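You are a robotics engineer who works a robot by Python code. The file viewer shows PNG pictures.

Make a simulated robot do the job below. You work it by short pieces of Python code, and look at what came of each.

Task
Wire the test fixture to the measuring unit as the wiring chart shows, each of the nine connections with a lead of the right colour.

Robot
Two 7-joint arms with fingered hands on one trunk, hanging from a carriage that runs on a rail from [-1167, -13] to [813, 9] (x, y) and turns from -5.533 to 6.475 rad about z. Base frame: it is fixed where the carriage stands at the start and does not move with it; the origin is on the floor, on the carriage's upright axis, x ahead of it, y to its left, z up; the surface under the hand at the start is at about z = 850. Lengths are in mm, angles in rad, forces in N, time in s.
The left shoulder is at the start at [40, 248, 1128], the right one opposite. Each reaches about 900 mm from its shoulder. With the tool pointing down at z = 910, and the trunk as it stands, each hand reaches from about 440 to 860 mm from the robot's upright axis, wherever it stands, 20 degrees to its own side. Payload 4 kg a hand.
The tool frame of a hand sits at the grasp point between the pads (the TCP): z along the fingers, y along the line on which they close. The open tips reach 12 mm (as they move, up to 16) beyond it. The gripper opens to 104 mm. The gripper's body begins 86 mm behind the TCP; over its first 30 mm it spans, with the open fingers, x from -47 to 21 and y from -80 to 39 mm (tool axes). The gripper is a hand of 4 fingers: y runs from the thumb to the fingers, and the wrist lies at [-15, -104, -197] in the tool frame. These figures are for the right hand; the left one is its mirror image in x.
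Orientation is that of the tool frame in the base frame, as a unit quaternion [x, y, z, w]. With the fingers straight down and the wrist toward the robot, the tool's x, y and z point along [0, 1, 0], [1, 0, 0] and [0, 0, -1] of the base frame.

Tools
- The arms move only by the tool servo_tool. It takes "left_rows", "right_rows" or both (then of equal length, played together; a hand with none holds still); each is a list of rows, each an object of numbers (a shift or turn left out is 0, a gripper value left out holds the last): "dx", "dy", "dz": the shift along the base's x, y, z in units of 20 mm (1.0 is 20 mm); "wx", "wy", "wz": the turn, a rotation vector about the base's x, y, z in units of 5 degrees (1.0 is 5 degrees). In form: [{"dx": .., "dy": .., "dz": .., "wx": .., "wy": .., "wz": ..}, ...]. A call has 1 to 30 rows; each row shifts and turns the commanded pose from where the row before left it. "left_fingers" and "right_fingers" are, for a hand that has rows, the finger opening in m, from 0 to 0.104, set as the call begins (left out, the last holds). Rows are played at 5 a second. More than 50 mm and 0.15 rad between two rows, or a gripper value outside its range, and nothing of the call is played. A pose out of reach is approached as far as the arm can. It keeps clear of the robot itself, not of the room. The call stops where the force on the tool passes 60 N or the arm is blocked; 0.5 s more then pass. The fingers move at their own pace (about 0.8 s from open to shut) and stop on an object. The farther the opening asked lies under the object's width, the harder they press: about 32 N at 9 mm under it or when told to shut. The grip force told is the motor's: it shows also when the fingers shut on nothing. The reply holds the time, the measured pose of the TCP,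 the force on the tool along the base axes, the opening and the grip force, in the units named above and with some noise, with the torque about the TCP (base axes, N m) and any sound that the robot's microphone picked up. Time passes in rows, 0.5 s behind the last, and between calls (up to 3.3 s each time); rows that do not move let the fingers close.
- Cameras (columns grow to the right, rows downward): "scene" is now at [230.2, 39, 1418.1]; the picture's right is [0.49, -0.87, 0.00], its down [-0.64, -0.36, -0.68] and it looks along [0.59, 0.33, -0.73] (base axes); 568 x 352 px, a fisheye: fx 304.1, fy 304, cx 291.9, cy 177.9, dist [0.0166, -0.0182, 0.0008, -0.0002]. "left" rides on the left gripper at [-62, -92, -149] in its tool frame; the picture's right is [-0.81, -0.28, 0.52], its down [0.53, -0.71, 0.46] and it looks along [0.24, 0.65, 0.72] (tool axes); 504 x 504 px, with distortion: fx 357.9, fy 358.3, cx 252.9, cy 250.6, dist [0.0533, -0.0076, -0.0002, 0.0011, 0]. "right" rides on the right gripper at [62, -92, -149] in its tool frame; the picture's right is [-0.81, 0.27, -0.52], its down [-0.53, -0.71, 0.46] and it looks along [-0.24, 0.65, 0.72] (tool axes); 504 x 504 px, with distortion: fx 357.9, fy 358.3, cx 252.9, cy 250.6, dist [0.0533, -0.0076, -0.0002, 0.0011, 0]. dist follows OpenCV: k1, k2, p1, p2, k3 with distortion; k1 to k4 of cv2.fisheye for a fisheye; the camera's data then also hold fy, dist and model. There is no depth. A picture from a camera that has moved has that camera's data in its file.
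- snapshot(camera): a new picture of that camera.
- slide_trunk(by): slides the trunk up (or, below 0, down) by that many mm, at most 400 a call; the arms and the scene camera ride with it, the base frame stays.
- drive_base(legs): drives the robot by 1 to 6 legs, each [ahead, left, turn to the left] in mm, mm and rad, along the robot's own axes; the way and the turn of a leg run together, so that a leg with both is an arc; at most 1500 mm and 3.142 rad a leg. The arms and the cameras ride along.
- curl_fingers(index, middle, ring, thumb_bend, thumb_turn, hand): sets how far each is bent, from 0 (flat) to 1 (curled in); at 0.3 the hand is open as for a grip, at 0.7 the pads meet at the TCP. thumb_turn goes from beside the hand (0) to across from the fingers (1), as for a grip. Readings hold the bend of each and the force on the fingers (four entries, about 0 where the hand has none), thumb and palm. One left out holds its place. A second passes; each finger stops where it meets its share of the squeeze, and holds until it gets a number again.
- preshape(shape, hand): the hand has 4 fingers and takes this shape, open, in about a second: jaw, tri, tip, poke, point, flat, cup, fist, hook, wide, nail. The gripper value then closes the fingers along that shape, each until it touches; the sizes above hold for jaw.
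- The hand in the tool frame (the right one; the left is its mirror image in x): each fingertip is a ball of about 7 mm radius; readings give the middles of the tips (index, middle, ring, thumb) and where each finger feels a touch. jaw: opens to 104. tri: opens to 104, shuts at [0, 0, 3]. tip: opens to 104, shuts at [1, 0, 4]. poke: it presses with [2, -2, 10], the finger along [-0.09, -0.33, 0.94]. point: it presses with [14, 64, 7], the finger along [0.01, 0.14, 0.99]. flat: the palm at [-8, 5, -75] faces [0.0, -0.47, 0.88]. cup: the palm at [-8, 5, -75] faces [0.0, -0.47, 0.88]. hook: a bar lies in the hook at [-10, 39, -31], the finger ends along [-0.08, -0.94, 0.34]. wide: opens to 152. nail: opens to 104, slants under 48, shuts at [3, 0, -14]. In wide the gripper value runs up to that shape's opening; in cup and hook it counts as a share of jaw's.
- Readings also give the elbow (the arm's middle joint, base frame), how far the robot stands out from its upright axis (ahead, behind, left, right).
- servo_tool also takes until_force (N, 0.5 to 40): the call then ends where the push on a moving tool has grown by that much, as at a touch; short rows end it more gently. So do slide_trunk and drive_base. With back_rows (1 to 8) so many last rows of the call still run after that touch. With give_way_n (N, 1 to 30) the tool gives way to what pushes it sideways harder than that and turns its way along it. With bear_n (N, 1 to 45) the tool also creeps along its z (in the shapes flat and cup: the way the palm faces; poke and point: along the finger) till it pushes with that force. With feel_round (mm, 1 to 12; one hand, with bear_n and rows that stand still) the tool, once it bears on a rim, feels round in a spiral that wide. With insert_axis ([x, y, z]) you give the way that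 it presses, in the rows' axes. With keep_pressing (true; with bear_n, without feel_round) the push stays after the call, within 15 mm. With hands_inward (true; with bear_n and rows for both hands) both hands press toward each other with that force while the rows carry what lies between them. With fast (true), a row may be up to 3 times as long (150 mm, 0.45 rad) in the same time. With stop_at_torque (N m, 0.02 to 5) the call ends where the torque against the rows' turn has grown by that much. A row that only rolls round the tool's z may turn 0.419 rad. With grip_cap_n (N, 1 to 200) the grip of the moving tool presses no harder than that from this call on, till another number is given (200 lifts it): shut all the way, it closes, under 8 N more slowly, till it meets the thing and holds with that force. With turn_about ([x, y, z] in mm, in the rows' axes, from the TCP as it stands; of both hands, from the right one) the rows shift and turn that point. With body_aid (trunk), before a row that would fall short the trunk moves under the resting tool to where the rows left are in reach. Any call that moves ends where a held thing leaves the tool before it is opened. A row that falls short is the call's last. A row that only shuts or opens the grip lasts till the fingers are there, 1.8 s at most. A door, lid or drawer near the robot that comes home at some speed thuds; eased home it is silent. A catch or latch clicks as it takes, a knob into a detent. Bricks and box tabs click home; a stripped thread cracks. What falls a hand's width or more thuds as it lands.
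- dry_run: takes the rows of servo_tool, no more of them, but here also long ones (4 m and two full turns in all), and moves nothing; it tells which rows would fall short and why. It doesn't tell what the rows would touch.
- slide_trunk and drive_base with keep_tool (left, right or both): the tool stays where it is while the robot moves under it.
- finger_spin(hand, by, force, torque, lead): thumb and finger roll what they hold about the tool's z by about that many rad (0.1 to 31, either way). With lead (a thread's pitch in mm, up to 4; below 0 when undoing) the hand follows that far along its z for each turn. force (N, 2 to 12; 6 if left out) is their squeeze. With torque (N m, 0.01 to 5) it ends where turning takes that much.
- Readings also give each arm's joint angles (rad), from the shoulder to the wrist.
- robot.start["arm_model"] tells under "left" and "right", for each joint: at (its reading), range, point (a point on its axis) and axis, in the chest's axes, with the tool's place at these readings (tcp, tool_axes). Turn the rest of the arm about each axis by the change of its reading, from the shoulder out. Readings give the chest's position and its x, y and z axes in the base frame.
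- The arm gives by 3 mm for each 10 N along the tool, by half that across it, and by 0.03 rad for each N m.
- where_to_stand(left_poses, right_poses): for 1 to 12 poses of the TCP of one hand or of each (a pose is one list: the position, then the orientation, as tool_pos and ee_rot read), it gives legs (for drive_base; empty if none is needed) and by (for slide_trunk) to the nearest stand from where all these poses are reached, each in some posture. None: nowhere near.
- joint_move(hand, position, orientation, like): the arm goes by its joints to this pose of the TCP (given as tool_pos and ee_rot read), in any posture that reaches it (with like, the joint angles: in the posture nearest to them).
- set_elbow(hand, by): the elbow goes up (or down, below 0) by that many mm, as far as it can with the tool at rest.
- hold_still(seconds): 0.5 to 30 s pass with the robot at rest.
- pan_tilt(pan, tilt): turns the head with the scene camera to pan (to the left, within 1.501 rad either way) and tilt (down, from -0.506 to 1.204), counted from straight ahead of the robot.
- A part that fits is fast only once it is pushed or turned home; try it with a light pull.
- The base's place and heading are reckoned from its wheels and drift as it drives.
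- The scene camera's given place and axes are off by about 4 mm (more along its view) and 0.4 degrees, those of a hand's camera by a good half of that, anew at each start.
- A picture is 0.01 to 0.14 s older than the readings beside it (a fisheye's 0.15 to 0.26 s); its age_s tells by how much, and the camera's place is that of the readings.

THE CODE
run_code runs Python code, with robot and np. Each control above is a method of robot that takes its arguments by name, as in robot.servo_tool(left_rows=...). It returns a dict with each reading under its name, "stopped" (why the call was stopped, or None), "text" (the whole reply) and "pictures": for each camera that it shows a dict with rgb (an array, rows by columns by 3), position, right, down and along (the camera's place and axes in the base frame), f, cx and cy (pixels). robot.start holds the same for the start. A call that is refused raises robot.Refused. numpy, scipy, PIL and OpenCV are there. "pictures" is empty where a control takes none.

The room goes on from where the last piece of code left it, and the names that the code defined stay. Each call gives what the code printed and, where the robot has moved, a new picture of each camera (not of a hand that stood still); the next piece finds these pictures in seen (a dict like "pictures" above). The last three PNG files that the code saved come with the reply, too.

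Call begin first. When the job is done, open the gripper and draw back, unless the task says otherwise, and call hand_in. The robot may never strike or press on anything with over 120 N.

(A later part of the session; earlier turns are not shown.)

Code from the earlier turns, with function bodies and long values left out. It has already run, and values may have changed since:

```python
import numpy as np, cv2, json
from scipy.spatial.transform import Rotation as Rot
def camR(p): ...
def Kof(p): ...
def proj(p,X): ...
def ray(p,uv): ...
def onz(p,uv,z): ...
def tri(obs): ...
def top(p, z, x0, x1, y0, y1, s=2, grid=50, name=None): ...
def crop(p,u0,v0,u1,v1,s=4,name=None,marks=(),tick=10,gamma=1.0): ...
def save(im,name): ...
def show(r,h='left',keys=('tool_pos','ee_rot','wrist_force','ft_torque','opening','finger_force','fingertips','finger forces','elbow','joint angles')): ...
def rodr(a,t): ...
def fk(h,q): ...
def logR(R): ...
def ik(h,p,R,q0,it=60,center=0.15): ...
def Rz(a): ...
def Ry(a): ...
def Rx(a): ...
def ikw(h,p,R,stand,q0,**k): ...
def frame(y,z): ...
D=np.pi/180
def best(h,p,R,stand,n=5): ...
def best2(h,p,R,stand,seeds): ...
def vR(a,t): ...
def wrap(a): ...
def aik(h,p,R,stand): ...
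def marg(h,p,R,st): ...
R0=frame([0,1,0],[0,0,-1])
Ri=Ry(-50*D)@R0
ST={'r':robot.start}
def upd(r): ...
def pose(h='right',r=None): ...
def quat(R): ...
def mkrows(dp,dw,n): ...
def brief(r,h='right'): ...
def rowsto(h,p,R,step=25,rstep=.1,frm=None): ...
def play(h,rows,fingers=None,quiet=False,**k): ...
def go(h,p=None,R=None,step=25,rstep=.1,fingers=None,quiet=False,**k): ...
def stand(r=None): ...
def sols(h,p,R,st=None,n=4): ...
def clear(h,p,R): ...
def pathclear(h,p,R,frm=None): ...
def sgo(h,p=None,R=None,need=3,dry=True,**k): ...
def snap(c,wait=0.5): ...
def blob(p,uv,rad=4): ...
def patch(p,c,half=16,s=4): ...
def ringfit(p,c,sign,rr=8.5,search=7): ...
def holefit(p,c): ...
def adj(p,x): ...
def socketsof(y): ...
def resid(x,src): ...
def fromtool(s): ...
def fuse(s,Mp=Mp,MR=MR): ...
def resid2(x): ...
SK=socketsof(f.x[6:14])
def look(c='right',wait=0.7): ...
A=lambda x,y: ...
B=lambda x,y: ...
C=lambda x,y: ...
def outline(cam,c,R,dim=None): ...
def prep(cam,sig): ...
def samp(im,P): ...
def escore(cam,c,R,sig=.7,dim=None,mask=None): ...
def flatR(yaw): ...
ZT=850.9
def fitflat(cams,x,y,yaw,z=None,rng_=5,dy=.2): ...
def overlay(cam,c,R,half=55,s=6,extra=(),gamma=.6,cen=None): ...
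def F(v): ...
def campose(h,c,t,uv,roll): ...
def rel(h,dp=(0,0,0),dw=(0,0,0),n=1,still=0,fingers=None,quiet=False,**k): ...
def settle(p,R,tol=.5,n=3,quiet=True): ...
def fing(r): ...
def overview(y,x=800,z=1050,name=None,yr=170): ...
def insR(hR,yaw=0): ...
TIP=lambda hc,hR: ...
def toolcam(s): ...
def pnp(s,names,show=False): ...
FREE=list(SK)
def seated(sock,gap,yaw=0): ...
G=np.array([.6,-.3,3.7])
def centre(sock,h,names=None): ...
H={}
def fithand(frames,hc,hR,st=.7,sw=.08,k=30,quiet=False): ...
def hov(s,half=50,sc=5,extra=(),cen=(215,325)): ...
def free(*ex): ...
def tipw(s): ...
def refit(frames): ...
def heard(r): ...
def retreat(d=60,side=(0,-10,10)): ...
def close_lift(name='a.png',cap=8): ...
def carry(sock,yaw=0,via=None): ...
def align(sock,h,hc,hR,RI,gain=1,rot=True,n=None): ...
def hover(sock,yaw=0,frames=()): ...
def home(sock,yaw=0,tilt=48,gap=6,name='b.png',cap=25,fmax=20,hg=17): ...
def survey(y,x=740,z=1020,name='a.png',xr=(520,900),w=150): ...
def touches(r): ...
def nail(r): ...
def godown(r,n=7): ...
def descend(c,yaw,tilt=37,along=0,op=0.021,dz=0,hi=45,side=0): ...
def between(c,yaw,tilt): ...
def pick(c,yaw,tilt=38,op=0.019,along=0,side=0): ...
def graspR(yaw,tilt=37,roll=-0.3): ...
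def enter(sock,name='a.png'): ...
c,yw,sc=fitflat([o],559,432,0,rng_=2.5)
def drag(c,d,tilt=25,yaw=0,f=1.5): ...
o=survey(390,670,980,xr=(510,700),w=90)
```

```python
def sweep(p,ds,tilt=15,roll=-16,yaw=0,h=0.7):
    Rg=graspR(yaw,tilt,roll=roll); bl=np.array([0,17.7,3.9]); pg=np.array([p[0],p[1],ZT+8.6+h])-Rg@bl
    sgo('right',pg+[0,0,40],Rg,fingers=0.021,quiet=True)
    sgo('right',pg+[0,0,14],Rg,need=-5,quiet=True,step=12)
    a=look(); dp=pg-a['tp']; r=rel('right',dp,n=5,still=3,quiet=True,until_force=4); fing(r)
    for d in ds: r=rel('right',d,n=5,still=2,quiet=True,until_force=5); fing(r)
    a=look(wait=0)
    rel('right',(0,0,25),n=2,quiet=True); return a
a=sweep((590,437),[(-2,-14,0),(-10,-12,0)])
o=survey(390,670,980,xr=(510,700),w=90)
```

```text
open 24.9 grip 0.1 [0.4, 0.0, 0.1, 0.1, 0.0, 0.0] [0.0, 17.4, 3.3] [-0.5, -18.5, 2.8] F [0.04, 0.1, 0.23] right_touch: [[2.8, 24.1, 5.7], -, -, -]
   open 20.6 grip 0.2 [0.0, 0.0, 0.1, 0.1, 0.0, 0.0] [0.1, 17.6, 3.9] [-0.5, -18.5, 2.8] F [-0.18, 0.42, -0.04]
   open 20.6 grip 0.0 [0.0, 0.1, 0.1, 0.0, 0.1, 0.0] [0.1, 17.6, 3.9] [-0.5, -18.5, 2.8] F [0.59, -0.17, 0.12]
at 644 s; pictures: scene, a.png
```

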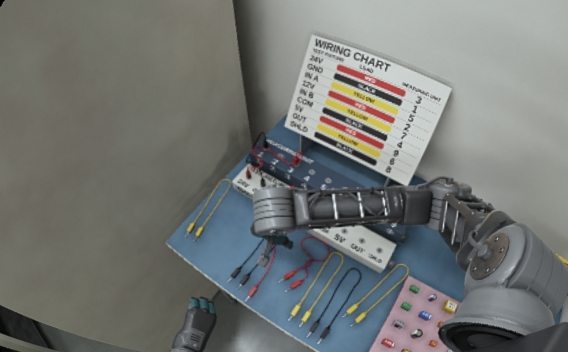

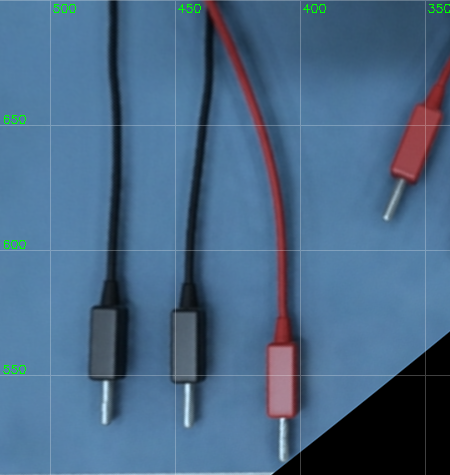

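```python
c,yw,sc=fitflat([o],548,407,0); print(c,yw,sc)
sgo('right',(610,405,940),Ry(20*D)@R0,quiet=True)
pick(c,yw,38); close_lift()
```

```text
[548.16364439 408.06760014 856.5       ] 0.05414229400085359 6.523906072669632
target [550.6 408.2 861.8] at [550.4, 408.6, 861.6]
   open 22.8 grip 0.0 [0.0, 0.1, 0.0, 0.0, 1.1, 0.0] [0.2, 17.9, 3.1] [0.9, -17.2, 3.0] F [0.1, -0.11, 1.35] right_touch: [-, -, -, [-4.9, -18.8, 10.8]]
  refit [ 0.6 -0.6  0. ] -0.036
  hc [-2.3 -2.   4.9]
   open 6.8 grip 3.5 [3.2, 0.0, 0.1, 0.0, 4.6, 0.0] [1.0, 9.5, 3.9] [-0.2, -13.8, 2.6] F [0.44, -0.28, 1.75] right_touch: [[1.9, 3.8, 3.8], -, -, [-1.1, -9.7, 6.4]]
   open 6.9 grip 3.7 [3.3, 0.0, 0.1, 0.0, 3.2, 0.0] [1.0, 9.5, 3.9] [-0.2, -13.8, 2.6] F [-0.29, 0.19, 0.29] right_touch: [[1.4, 4.2, 4.7], -, -, [0.0, -7.2, 2.7]]
  inhand shift [ 0.12 -0.86  0.09] turn deg (roll,pitch,yaw) [ 0.  -0.5  6.1] tip [23.77 -4.64 25.  ] was [23.49 -0.42 25.15] score 6.5
  grip point in plug frame [ 1.3 -0.8  2.8]
at 660 s; pictures: scene, right, a.png
```

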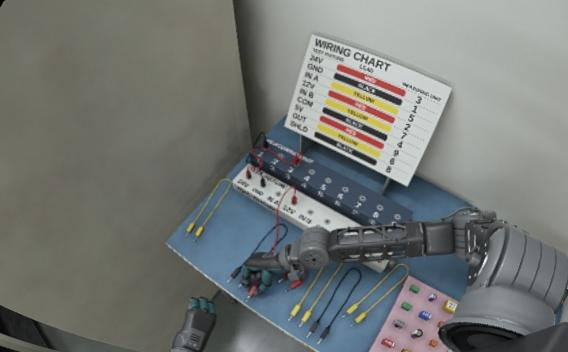

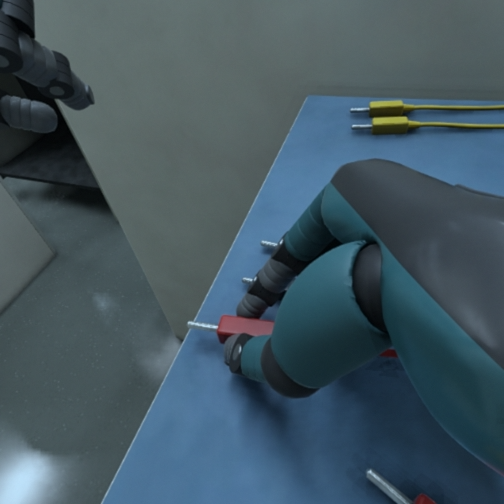

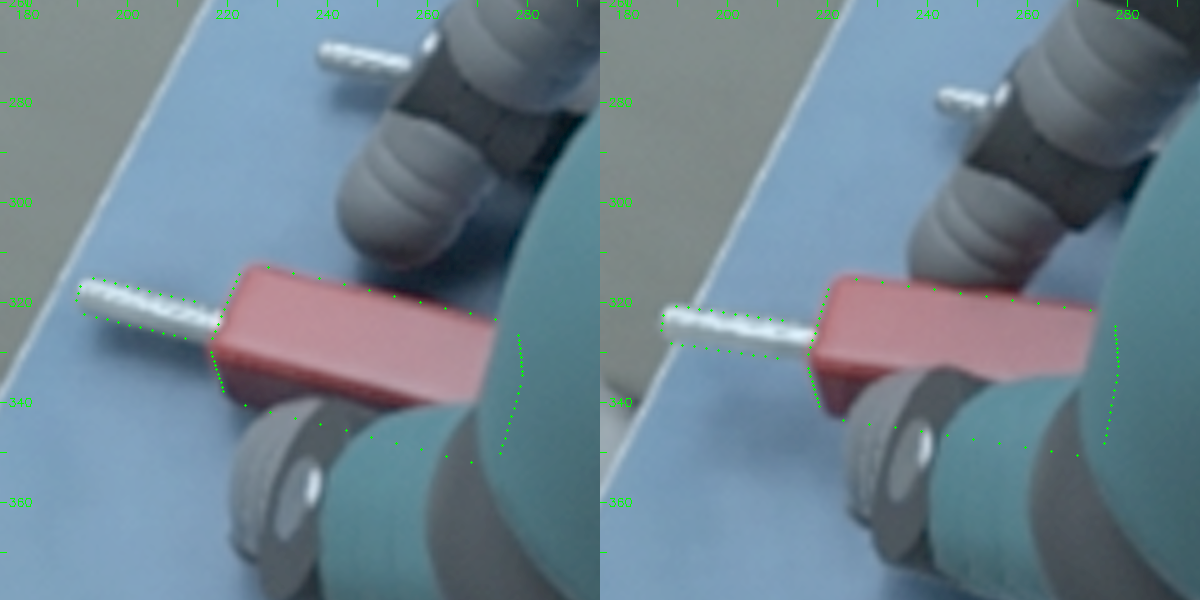

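```python
r=rel('right',n=3,fingers=0.0,grip_cap_n=10,quiet=True); fing(r)
a2=carry('U2',via=[(660,440,975),(770,540,1045),(880,590,1060)])
hover('U2')
b=look('left',0)
save(np.hstack(H['ims']),'a.png')
```

```text
open 7.9 grip 4.3 [4.0, 0.0, 0.0, 0.0, 4.0, 0.0] [1.6, 9.4, 3.7] [0.9, -13.7, 3.8] F [0.1, 0.15, 0.2] right_touch: [[1.7, 4.2, 4.4], -, -, [0.9, -7.8, 4.0]]
  right stop: None pos [881.1, 588.6, 1058.3] F [-0.1, 0.3, 1.2] open 7.5 grip 4.9 q [0.48, 0.88, -0.65, 1.7, -0.11, -1.31, 0.32] elb [871.0, 153.0, 1192.0] cz 1376.3
   open 7.5 grip 4.4 [4.2, 0.0, 0.0, 0.1, 4.1, 0.0] [1.6, 9.4, 3.7] [0.7, -14.6, 3.2] F [-0.26, 0.18, -0.06] right_touch: [[0.2, 3.9, 4.6], -, -, [-0.1, -8.2, 2.6]]
  inhand shift [ 0.42 -0.12  0.09] turn deg (roll,pitch,yaw) [-0.5 -4.1  2.7] tip [25.4  -2.95 23.62] was [23.49 -1.37 25.15] score 7.7
   open 8.3 grip 4.2 [4.1, 0.0, 0.0, 0.0, 4.2, 0.1] [1.6, 9.4, 3.7] [0.6, -13.8, 2.4] F [0.0, 0.14, 0.41] right_touch: [[1.2, 3.8, 4.1], -, -, [1.7, -8.7, 3.3]]
  inhand shift [ 0.22 -0.06  0.51] turn deg (roll,pitch,yaw) [ 0.8 -1.5  2.8] tip [24.31 -2.59 25.06] was [23.49 -0.97 25.15] score 9.0
  tip-socket [ 1.37  2.01 17.63] turn [ 0.2  2.5 -0.1] []
  tip-socket [-0.57  0.76  7.37] turn [0. 0. 0.] []
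  at [ 0.46 -0.81  3.81] []
at 679 s; pictures: scene, right, a.png
```

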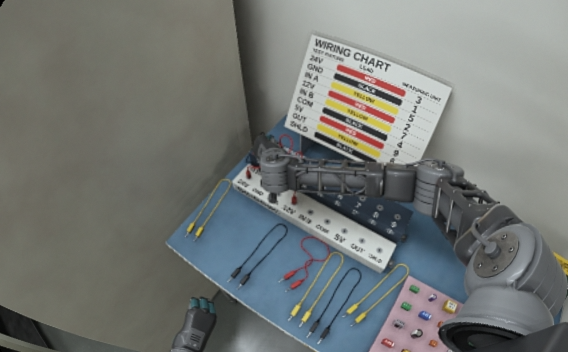

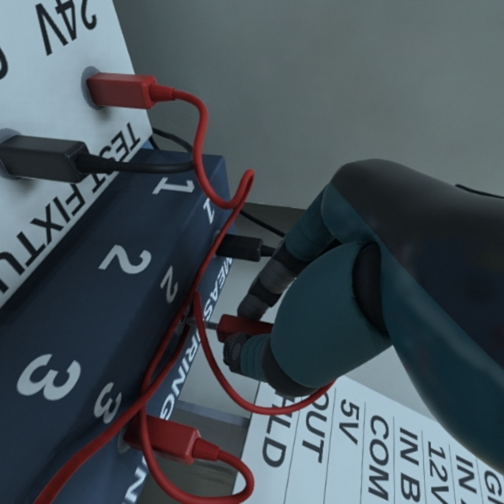

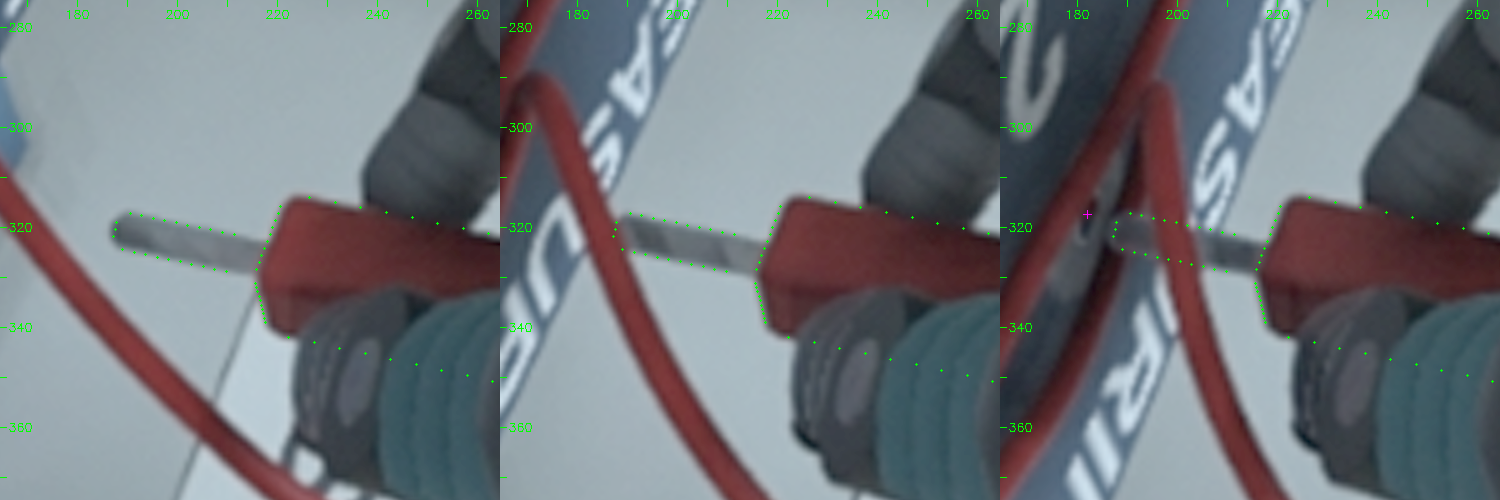

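```python
p,R=pose()
sgo('right',p+[0,0,85],R,step=12,quiet=True)
sgo('right',p+[-55,25,85],R,step=12,quiet=True); f1=look()
sgo('right',p+[-58,25,22],R,step=8,quiet=True); f2=look()
sgo('right',p+[0,0,20],R,step=8,quiet=True); f3=look(); fing(ST['r'])
save(np.hstack([f['rgb'] for f in (f1,f2,f3)]),'a.png')
```

```text
open 6.3 grip 4.8 [4.1, 0.0, 0.1, 0.0, 4.1, 0.0] [1.6, 9.4, 3.7] [0.8, -14.3, 3.0] F [-0.2, 0.15, -0.15] right_touch: [[0.9, 4.2, 3.8], -, -, [0.9, -8.4, 3.2]]
at 689 s; pictures: scene, right, a.png
```

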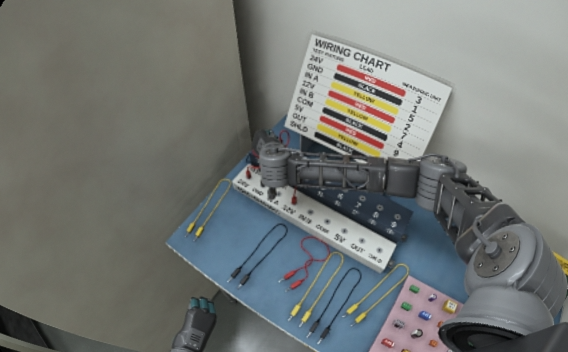

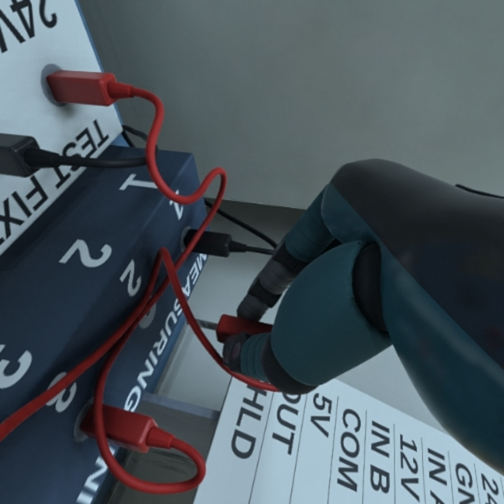

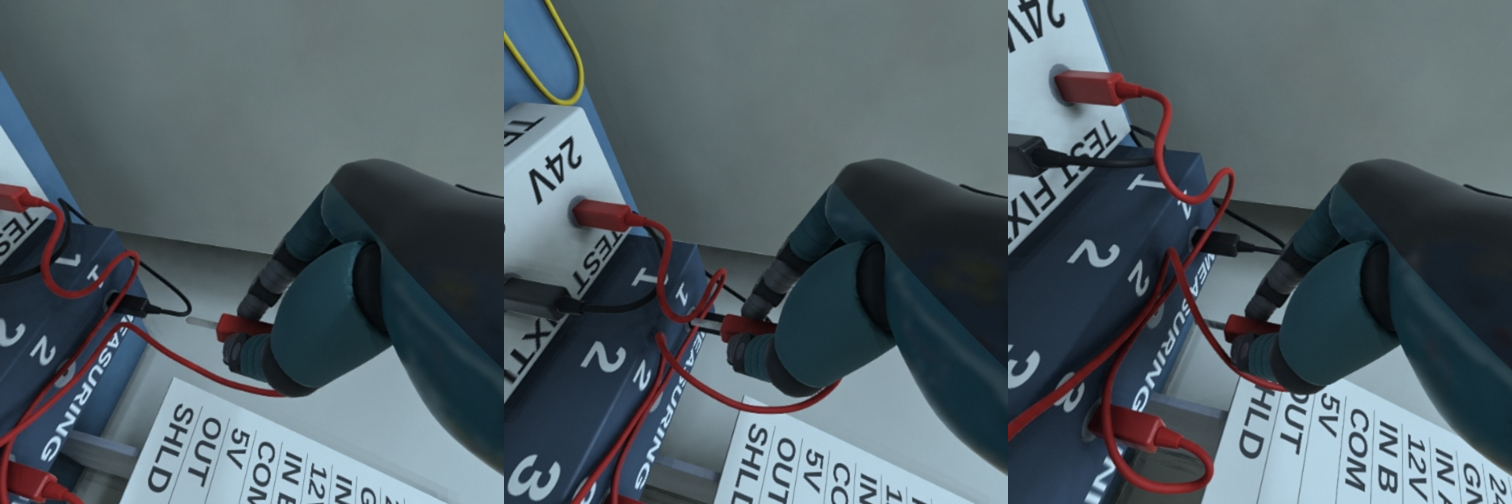

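```python
def hover2(sock,frames,yaw=0):
    refit(frames); RI=insR(H['hR'],yaw)
    align(sock,8,H['hc'],H['hR'],RI); f2=look()
    align(sock,3,H['hc'],H['hR'],RI,rot=False)
    s,used=pnp(look(),free(sock)); e=tipw(s)-SK[sock]; print('  at',np.round(e,2),used)
    H['e']=e; H['ims']=[hov(frames[0]),hov(f2,extra=[proj(f2,SK[sock])]),hov(s,extra=[proj(s,SK[sock])])]
    return s
s=hover2('U2',[f1,f3]); save(np.hstack(H['ims']),'a.png')
```

```text
inhand shift [ 0.5  -0.44 -0.15] turn deg (roll,pitch,yaw) [-0.3 -3.6  3. ] tip [25.33 -3.27 23.58] was [23.49 -1.22 25.15] score 8.0
  tip-socket [-1.89 -0.13 23.93] turn [ 0.1 -2.   0. ] []
  tip-socket [ 0.93 -0.78  8.99] turn [0. 0. 0.] []
  at [-0.46  0.59  2.25] []
at 694 s; pictures: scene, right, a.png
```

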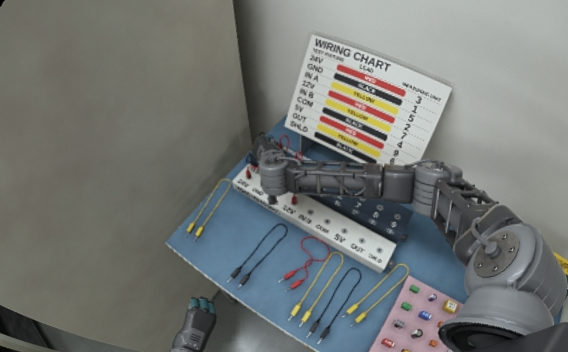

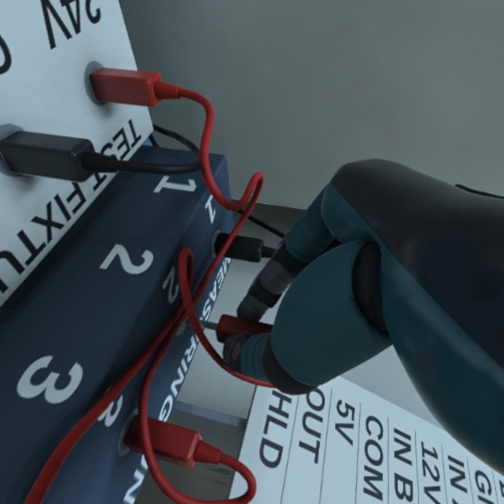

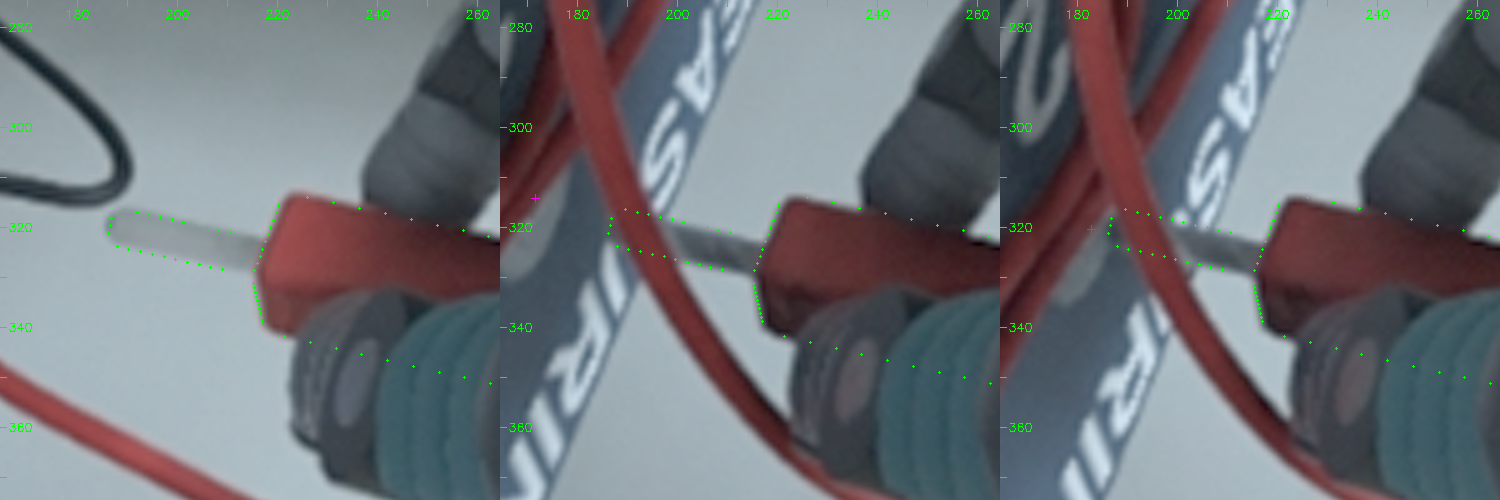

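```python
ok=enter('U2')
```

```text
Fz [-0.26, -0.16, -0.31, 0.5, 1.27, 2.65, 4.55]
   open 5.1 grip 9.9 [11.1, 0.0, 0.1, 0.1, 9.5, 0.0] [3.5, 8.1, 5.3] [0.7, -12.8, 3.6] F [-0.02, 1.31, 4.55] right_touch: [[2.9, 4.6, 5.0], -, -, [-0.3, -7.7, 2.8]]
  at [-0.91  1.34 -6.69] ok
at 703 s; pictures: scene, right, a.png
```

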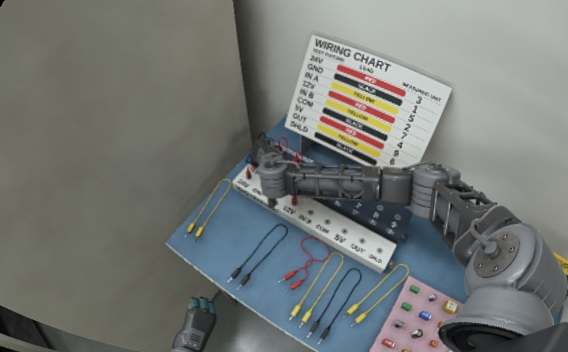

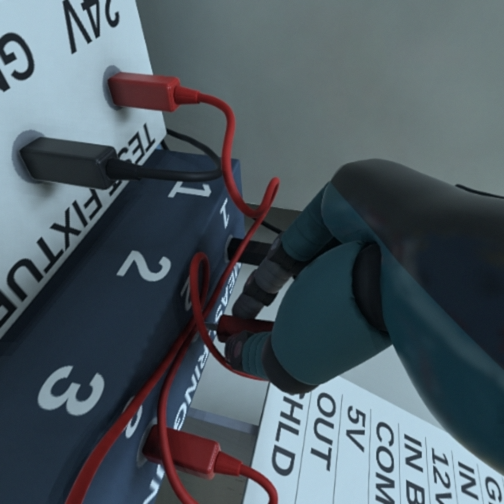

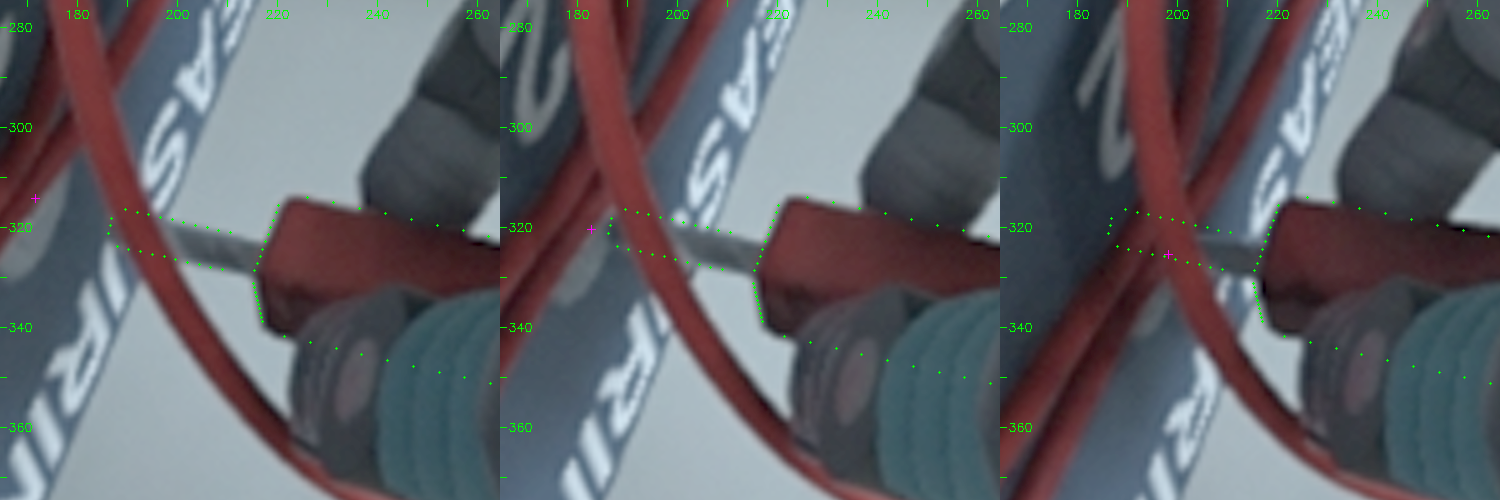

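```python
def deeper(sock,n=4,fmax=7):
    F=np.array(ST['r']['right_mean force'])
    for i in range(n):
        lat=np.clip(F[:2]*.5,-.8,.8)
        r=rel('right',(lat[0],lat[1],-1.3),still=3,quiet=True); F=np.array(r['right_mean force']); fing(r)
        if F[2]>fmax: break
    s,_=pnp(look(),free(sock)); print('  at',np.round(tipw(s)-SK[sock],2))
    save(np.hstack([hov(s,extra=[proj(s,SK[sock])]),overlay(s,*seated(sock,6),half=50,s=5,cen=(215,325))]),'a.png')
deeper('U2')
```

```text
open 5.1 grip 9.8 [10.6, 0.0, 0.1, 0.0, 10.2, 0.1] [3.5, 8.1, 5.3] [0.7, -12.8, 3.6] F [-0.55, 0.86, 5.03] right_touch: [[2.8, 3.8, 4.9], -, -, [0.4, -8.3, 2.8]]
   open 5.1 grip 9.4 [10.2, 0.0, 0.1, 0.1, 10.6, 0.0] [3.5, 8.1, 5.3] [-0.9, -12.7, 2.9] F [-0.78, 0.55, 6.46] right_touch: [[3.5, 3.3, 4.5], -, -, [0.0, -8.2, 2.4]]
   open 5.1 grip 9.7 [10.0, 0.0, 0.1, 0.0, 10.8, 0.1] [3.5, 8.1, 5.3] [-1.6, -13.2, 2.1] F [-0.29, -0.08, 7.21] right_touch: [[2.5, 4.0, 4.7], -, -, [-1.8, -7.5, 3.4]]
  at [-2.26  2.63 -9.31]
at 706 s; pictures: scene, a.png
```

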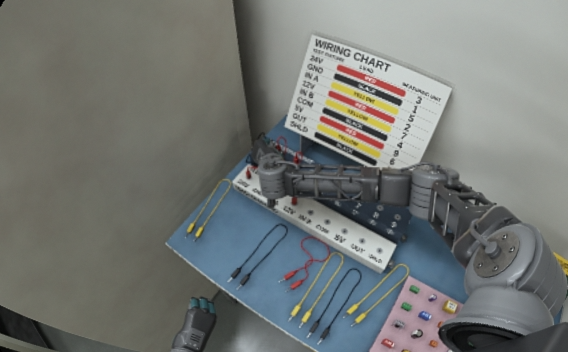

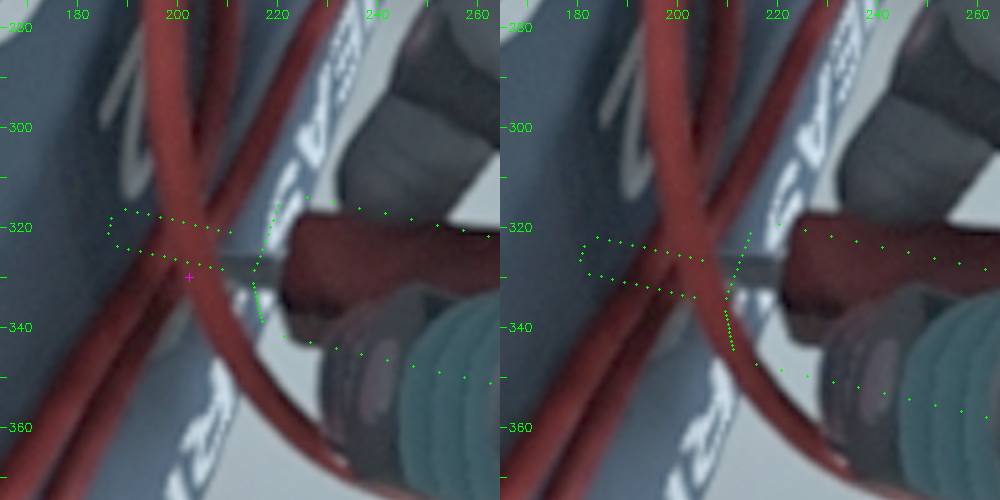

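```python
r=rel('right',(0,0,4),n=2,still=3,quiet=True); fing(r)
s=look(); t=np.array(s['tips']); gm=(t[0]+t[3])/2
e=s['tp']+s['tR']@gm-SK['U2']; print('grip pt',np.round(e,1))
i0=overlay(s,*seated('U2',13),half=50,s=5,cen=(215,325))
r=rel('right',(-2.8-e[0],-e[1],0),n=3,still=3,quiet=True); fing(r)
s=look(); t=np.array(s['tips']); gm=(t[0]+t[3])/2
e=s['tp']+s['tR']@gm-SK['U2']; print('grip pt',np.round(e,1))
save(np.hstack([i0,overlay(s,*seated('U2',13),half=50,s=5,cen=(215,325))]),'a.png')
```

```text
open 5.1 grip 10.3 [11.1, 0.0, 0.1, 0.1, 10.0, 0.0] [3.5, 8.1, 5.3] [-0.3, -13.2, 2.9] F [-0.32, 1.17, 2.42] right_touch: [[3.9, 4.2, 4.9], -, -, [0.6, -7.7, 3.3]]
grip pt [-4.1  2.6 22.3]
   open 5.2 grip 9.4 [11.8, 0.0, 0.0, 0.1, 9.8, 0.1] [3.5, 8.1, 5.3] [-0.3, -13.2, 2.9] F [-0.58, 2.1, 3.18] right_touch: [[3.3, 3.6, 5.1], -, -, [0.4, -8.6, 3.4]]
grip pt [-2.5  0.2 23. ]
at 710 s; pictures: scene, a.png
```

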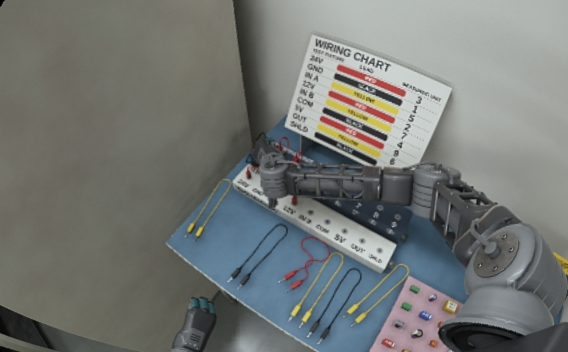

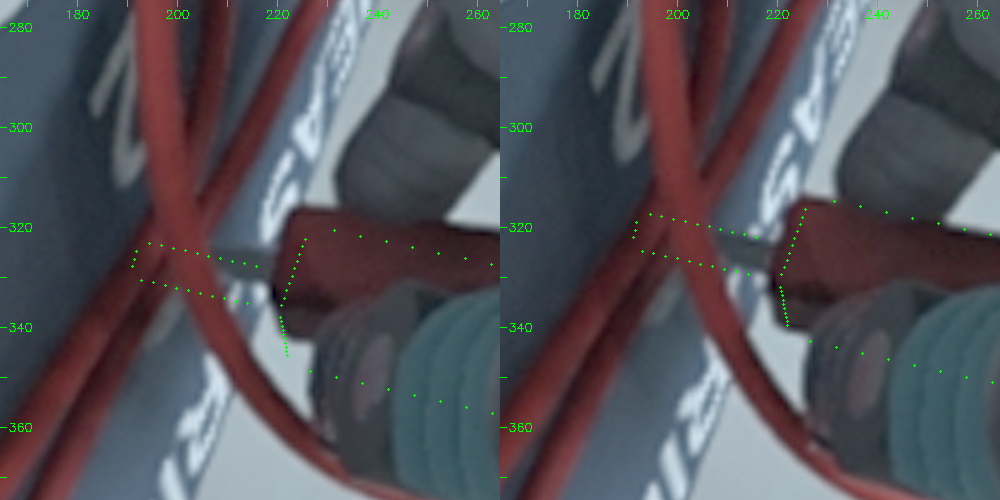

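```python
r=rel('right',(0,0,0),(5*D,0,0),n=3,still=3,turn_about=(s['tR']@gm).tolist(),quiet=True); fing(r)
for i in range(4):
    r=rel('right',(0,0,-1.3),still=3,quiet=True); fing(r)
    if r['right_mean force'][2]>6: break
s=look(); t=np.array(s['tips']); gm=(t[0]+t[3])/2
e=s['tp']+s['tR']@gm-SK['U2']; print('grip pt',np.round(e,1))
save(np.hstack([overlay(s,*seated('U2',g),half=50,s=5,cen=(215,325)) for g in (7,10)]),'a.png')
```

```text
open 5.1 grip 9.8 [10.8, 0.0, 0.0, 0.1, 9.8, 0.1] [3.5, 8.1, 5.3] [-0.3, -13.2, 2.9] F [-0.51, 0.6, 3.2] right_touch: [[2.6, 3.9, 5.3], -, -, [-0.3, -8.1, 3.0]]
   open 5.1 grip 10.4 [11.1, 0.0, 0.0, 0.0, 9.7, 0.1] [3.5, 8.1, 5.3] [-0.3, -13.2, 2.9] F [-0.25, 1.24, 2.84] right_touch: [[3.1, 4.2, 5.6], -, -, [-0.1, -8.3, 3.3]]
   open 5.1 grip 10.2 [11.0, 0.0, 0.0, 0.0, 9.7, 0.0] [3.5, 8.1, 5.3] [-0.3, -13.2, 2.9] F [-0.28, 1.37, 2.87] right_touch: [[2.5, 3.5, 4.8], -, -, [0.1, -8.3, 3.0]]
   open 5.1 grip 9.9 [11.0, 0.0, 0.1, 0.0, 9.8, 0.0] [3.5, 8.1, 5.3] [-0.3, -13.2, 2.9] F [-1.0, 0.64, 3.26] right_touch: [[3.3, 4.5, 4.7], -, -, [0.2, -7.9, 2.7]]
   open 5.1 grip 10.0 [11.1, 0.0, 0.0, 0.0, 10.0, 0.0] [3.5, 8.1, 5.3] [-0.3, -13.2, 2.9] F [-0.84, 1.54, 4.11] right_touch: [[3.0, 3.9, 5.2], -, -, [-0.9, -8.0, 3.4]]
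grip pt [-1.9  0.  17.4]
at 715 s; pictures: scene, right, a.png
```

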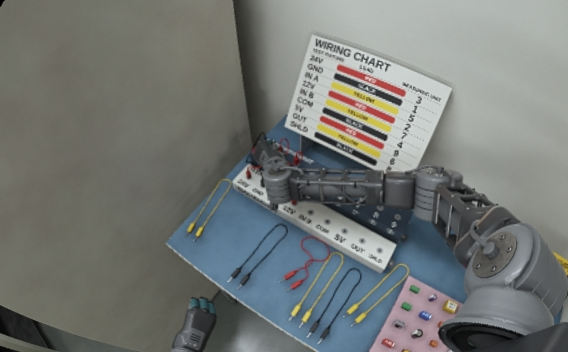

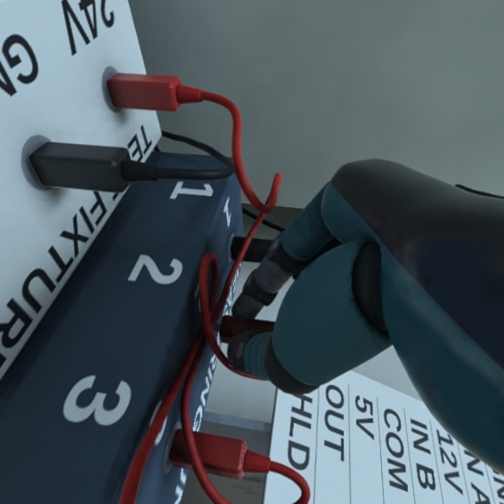

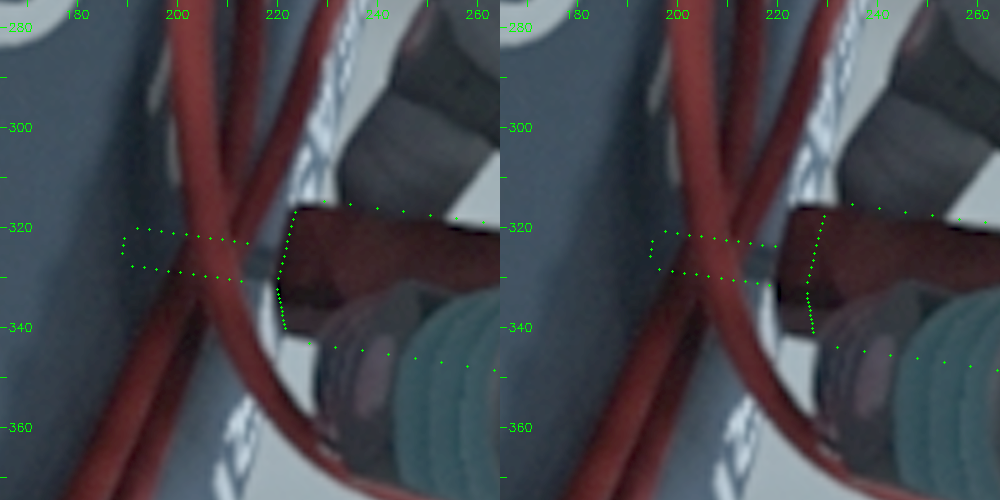

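```python
if home('U2',tilt=47,gap=7):
    print(retreat(side=(0,0,15)))
    sgo('right',(860,540,1070),Ry(-30*D)@R0,quiet=True,until_force=6)
    sgo('right',(900,470,1090),Rx(-25*D)@Ry(-5*D)@R0,quiet=True); o0=look()
    crop(o0,20,100,300,440,3,'a.png',gamma=.7,tick=0)
```

```text
centre by [ 1.9 -2.2  5.4] [-5.8 12.5  0.6]
  grip point [-0.3 -2.2 24.8]
   open 0.6 grip 25.0 [25.7, 0.0, 0.0, 0.0, 24.9, 0.0] [1.1, 10.1, 4.9] [0.4, -10.0, 3.3] F [-0.31, 0.51, 0.35] right_touch: [[0.7, 6.2, 4.8], -, -, [0.0, -4.6, 2.9]]
    2.5 [-0.71 -1.6   5.21] 24.9 [1.1, 10.1, 4.9] [-1.2, -10.3, 3.0] 
    4.0 [ 0.22 -0.48  5.42] 24.9 [1.1, 10.1, 4.9] [-1.2, -10.3, 3.0] 
    5.5 [-0.3  -2.14  8.78] 24.9 [1.1, 10.1, 4.9] [-2.2, -9.6, 2.6] 
    7.0 [-0.7  -2.45 10.65] 24.8 [1.1, 10.1, 4.9] [-2.2, -9.6, 2.6] 
    8.5 [-0.57 -1.24 11.21] 24.9 [1.1, 10.1, 4.9] [-2.2, -9.6, 2.6] 
    10.0 [-0.89 -1.75 13.53] 24.8 [1.1, 10.1, 4.9] [-3.7, -9.9, 3.6] 
    11.5 [-1.07 -0.37 14.28] 25.4 [1.1, 10.1, 4.9] [-4.3, -10.2, 2.5] 
    13.0 [-1.3  -0.73 15.03] 25.2 [1.1, 10.1, 4.9] [-4.3, -10.2, 2.5] 
    14.5 [-0.9  -1.16 15.62] 24.8 [1.1, 10.1, 4.9] [-4.2, -10.0, 3.2] 
    16.0 [-1.25 -1.22 16.72] 25.0 [1.1, 10.1, 4.9] [-6.2, -9.3, 2.8] 
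no snap
at 737 s; pictures: scene, right, b.png
```

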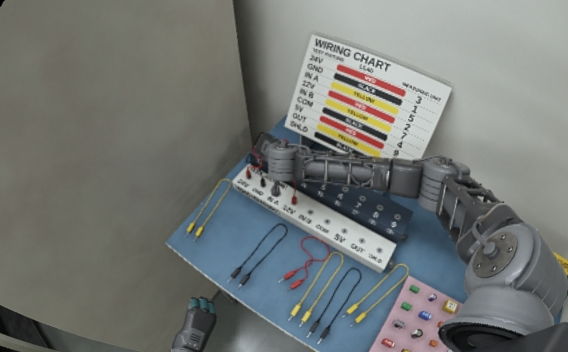

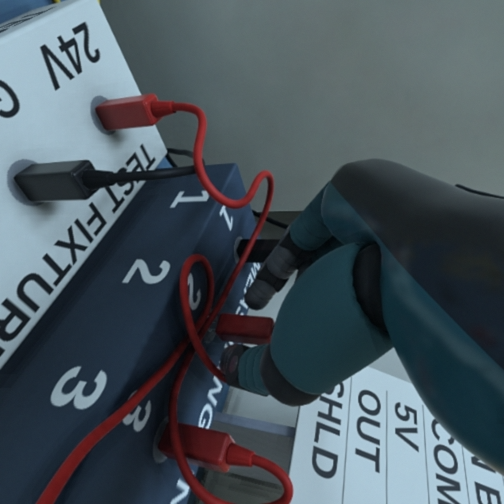

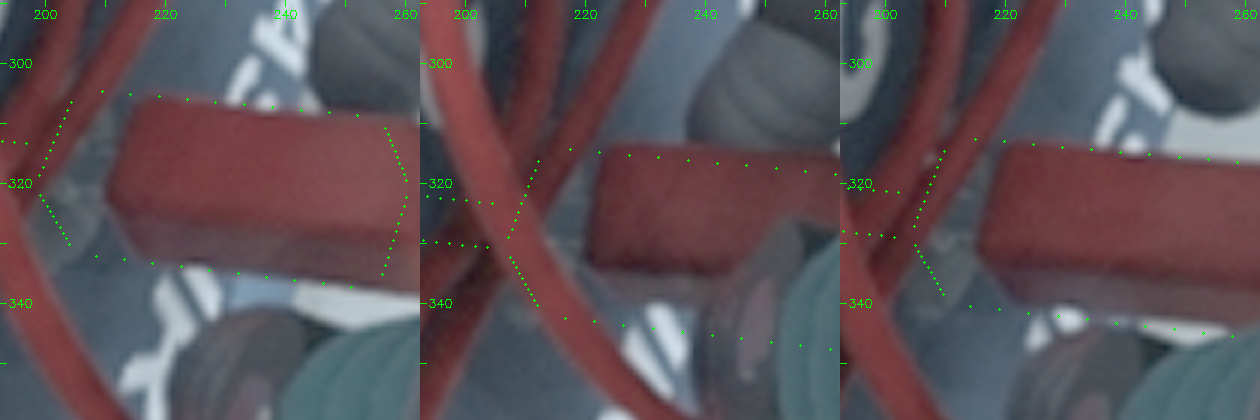

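```python
def home(sock,yaw=0,tilt=48,gap=6,name='b.png',cap=25,fmax=20,hg=16,pre=5):
    Rn=Rz(yaw)@Rx(pre*D)@Ry((tilt-90)*D)@R0; ax=Rz(yaw)[:,0]
    if ST['r'].get('right_mean force',[0,0,0])[2]>2: rel('right',(0,0,1),quiet=True)
    r=rel('right',n=4,fingers=0.02,quiet=True)
    s,_=pnp(look(),free(sock)); g=s['tp']+s['tR']@G
    dp=SK[sock]+[0,0,hg+gap]-g; dw=Rot.from_matrix(Rn@s['tR'].T).as_rotvec(); print('  centre by',np.round(dp,1),np.round(dw/D,1))
    rel('right',dp,dw,n=4,turn_about=(s['tR']@G).tolist(),quiet=True)
    s0,used=pnp(look(),free(sock)); e=s0['tp']+s0['tR']@G-SK[sock]; print('  grip point',np.round(e,1),used)
    if np.abs(e[:2]).max()>.8: rel('right',(-e[0]*.6,-e[1]*.6,0),quiet=True)
    r=rel('right',n=6,fingers=0.0,grip_cap_n=cap,quiet=True); fing(r)
    snapd=False; z=0; F=np.array(r['right_mean force']); tot=0
    for i in range(18):
        st=2.5 if F[2]<4 else 1.5
        lat=np.clip((F[:2]-Rz(yaw)[:2,1]*min(.5,F[2]*.05))*.35,-.8,.8)
        p,R=pose(); t=np.array(r['right_fingertips']); dh=(R@(t[3]-t[0]))[2]
        w=float(np.clip(.5*(dh+.3)/21,0,2*D)) if F[2]>4 and tot<10*D else 0; tot+=w
        r=rel('right',(lat[0],lat[1],-st),ax*w,still=3,quiet=True,turn_about=(R@G).tolist()); z+=st
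        F=np.array(r['right_mean force']); print('   ',z,F,'dh %.1f'%dh,r['right_fingertips'][0],r['right_fingertips'][3],heard(r))
        if 'snap' in heard(r): snapd=True
        if (snapd and F[2]>12.5) or F[2]>fmax or abs(r['right_fingertips'][0][0]-r['right_fingertips'][3][0])>8: break
    s1,_=pnp(look(),free(sock))
    rel('right',(0,0,min(9,F[2]*.55)),n=2,still=1,quiet=True)
    r=rel('right',n=4,fingers=0.022,quiet=True)
    s2,_=pnp(look(),free(sock))
    save(np.hstack([overlay(s,*seated(sock,0,yaw),half=35,s=6,cen=(228,325),gamma=.5) for s in (s0,s1,s2)]),name)
    print('SNAP' if snapd else 'no snap')
    if snapd and sock in FREE: FREE.remove(sock)
    return snapd
if home('U2',tilt=50,gap=6):
    print(retreat(side=(0,0,15)))
    sgo('right',(860,540,1070),Ry(-30*D)@R0,quiet=True,until_force=6)
    sgo('right',(900,470,1090),Rx(-25*D)@Ry(-5*D)@R0,quiet=True); o0=look()
    crop(o0,20,100,300,440,3,'a.png',gamma=.7,tick=0)
```

```text
centre by [ 2.4 -0.9  1.2] [4.  3.1 0.1]
  grip point [-0.4 -4.  18.7] []
   open 8.1 grip 25.7 [23.2, 0.0, 0.0, 0.0, 22.5, 0.0] [1.8, 11.4, 3.9] [-0.2, -9.5, 1.4] F [0.35, 0.57, 0.24] right_touch: [[0.5, 7.3, 4.2], -, -, [0.1, -4.7, 2.3]]
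    2.5 [-0.2   0.44  2.77] dh 1.6 [1.8, 11.4, 3.9] [-1.5, -9.0, 1.4] 
    5.0 [-0.67 -0.76  6.26] dh 2.5 [1.8, 11.4, 3.9] [-1.5, -9.0, 1.4] 
    6.5 [-0.07 -1.12  7.1 ] dh 2.5 [1.8, 11.4, 3.9] [-2.7, -9.1, 2.0] 
    8.0 [-0.38 -0.32  7.34] dh 2.1 [1.8, 11.4, 3.9] [-2.6, -9.0, 2.5] 
    9.5 [-0.95 -0.21  8.64] dh 0.8 [1.8, 11.4, 3.9] [-2.6, -9.0, 2.5] 
    11.0 [-1.03 -0.43  9.72] dh 0.3 [1.8, 11.4, 3.9] [-3.7, -9.5, 1.0] 
    12.5 [-0.61 -0.17  8.67] dh 1.7 [1.8, 11.4, 3.9] [-4.5, -7.9, 1.4] 
    14.0 [-0.63  0.44  7.81] dh 1.4 [1.8, 11.4, 3.9] [-4.5, -7.9, 1.4] heard: snap
    15.5 [-0.49  0.22  8.21] dh 0.8 [1.8, 11.4, 3.9] [-4.5, -7.9, 1.4] 
    17.0 [-0.51  0.22 10.15] dh 0.8 [1.8, 11.4, 3.9] [-4.5, -7.9, 1.4] 
    18.5 [-0.7  -1.24 12.02] dh 0.7 [1.8, 11.4, 3.9] [-5.6, -8.0, 0.4] 
    20.0 [-1.57 -1.49 13.72] dh 2.1 [1.8, 11.4, 3.9] [-5.6, -8.0, 0.4] 
SNAP
True
at 771 s; pictures: scene, right, b.png, a.png
```

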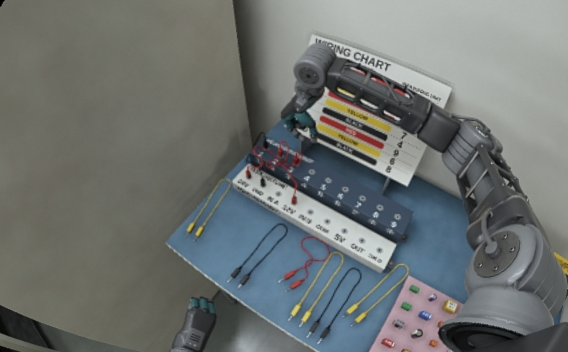

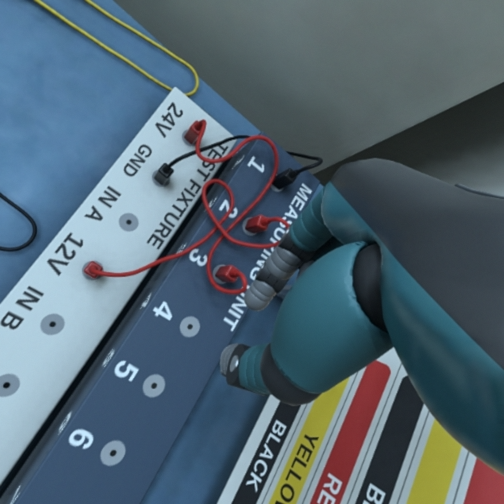

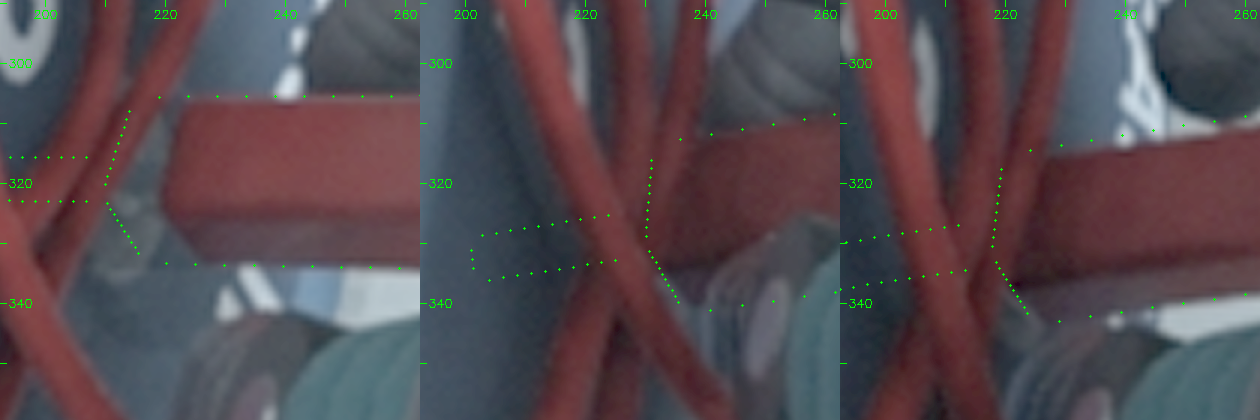

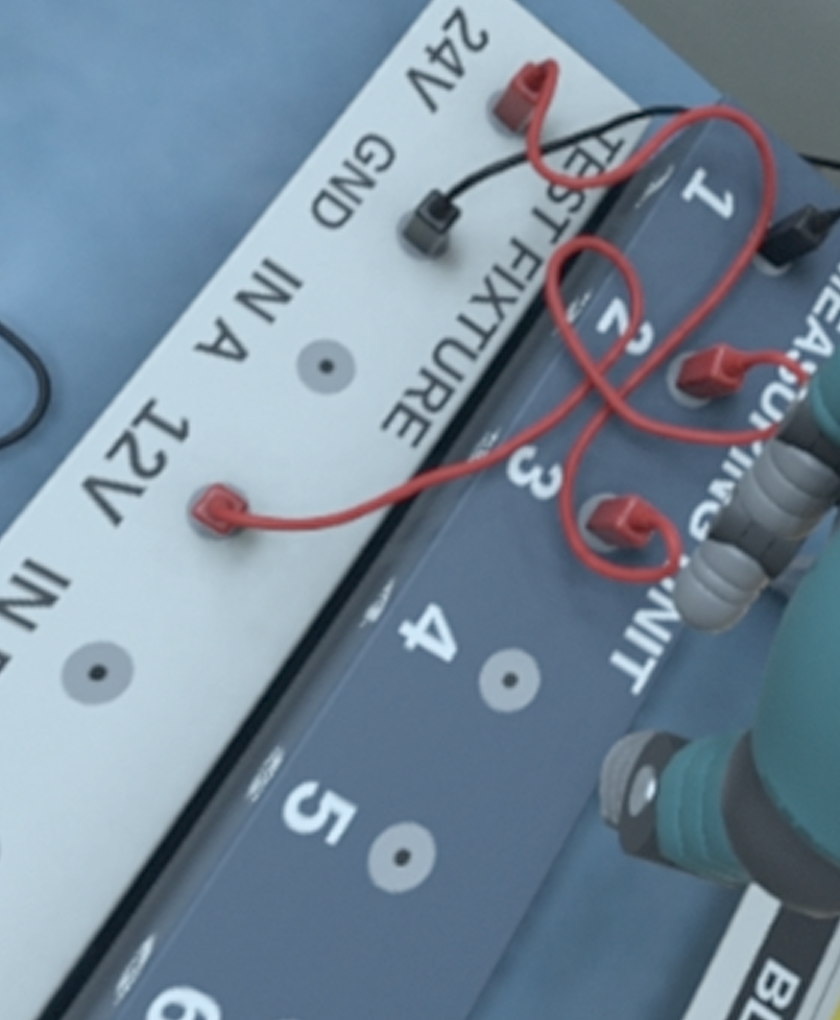

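```python
for zc in (1250,1290,1330,1376):
    st=(stand()[0],stand()[1],zc)
    print(zc,[round(marg('right',p,R,st),2) for p,R in [((598,648,862),graspR(.17,38)),((592,680,862),graspR(.17,38)),((592,680,905),graspR(.17,38)),((818,515,910),Ri),((914,404,955),Ri)]])
sgo('right',(800,560,1060),Rx(-20*D)@Ry(-10*D)@R0,quiet=True)
r=upd(robot.slide_trunk(by=-70,keep_tool='right')); brief(r); brief(r,'left')
o=survey(620,690,990,xr=(520,820),w=100)
```

```text
1250 [np.float64(0.93), np.float64(0.75), np.float64(0.85), np.float64(0.55), np.float64(0.23)]
1290 [np.float64(0.82), np.float64(0.61), np.float64(0.75), np.float64(0.63), np.float64(0.3)]
1330 [np.float64(0.68), np.float64(0.42), np.float64(0.62), np.float64(0.72), np.float64(0.38)]
1376 [np.float64(0.44), -1, np.float64(0.4), np.float64(0.84), np.float64(0.49)]
  right stop: None pos [800.6, 559.3, 1060.0] F [0.9, 0.3, -0.5] open 23.3 grip 0.1 q [0.78, 0.84, -0.51, 1.6, 0.81, -1.71, 0.2] elb [869.0, 208.0, 1164.0] cz 1307.5
  left stop: None pos [430.2, 459.8, 882.9] F [-0.4, -0.1, -0.5] open 20.9 grip 0.2 q [0.52, 0.68, -1.28, 1.84, -0.02, -0.17, 0.11] elb [-42.0, 199.0, 1074.0] cz 1307.5
at 778 s; pictures: scene, right, left, a.png
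```

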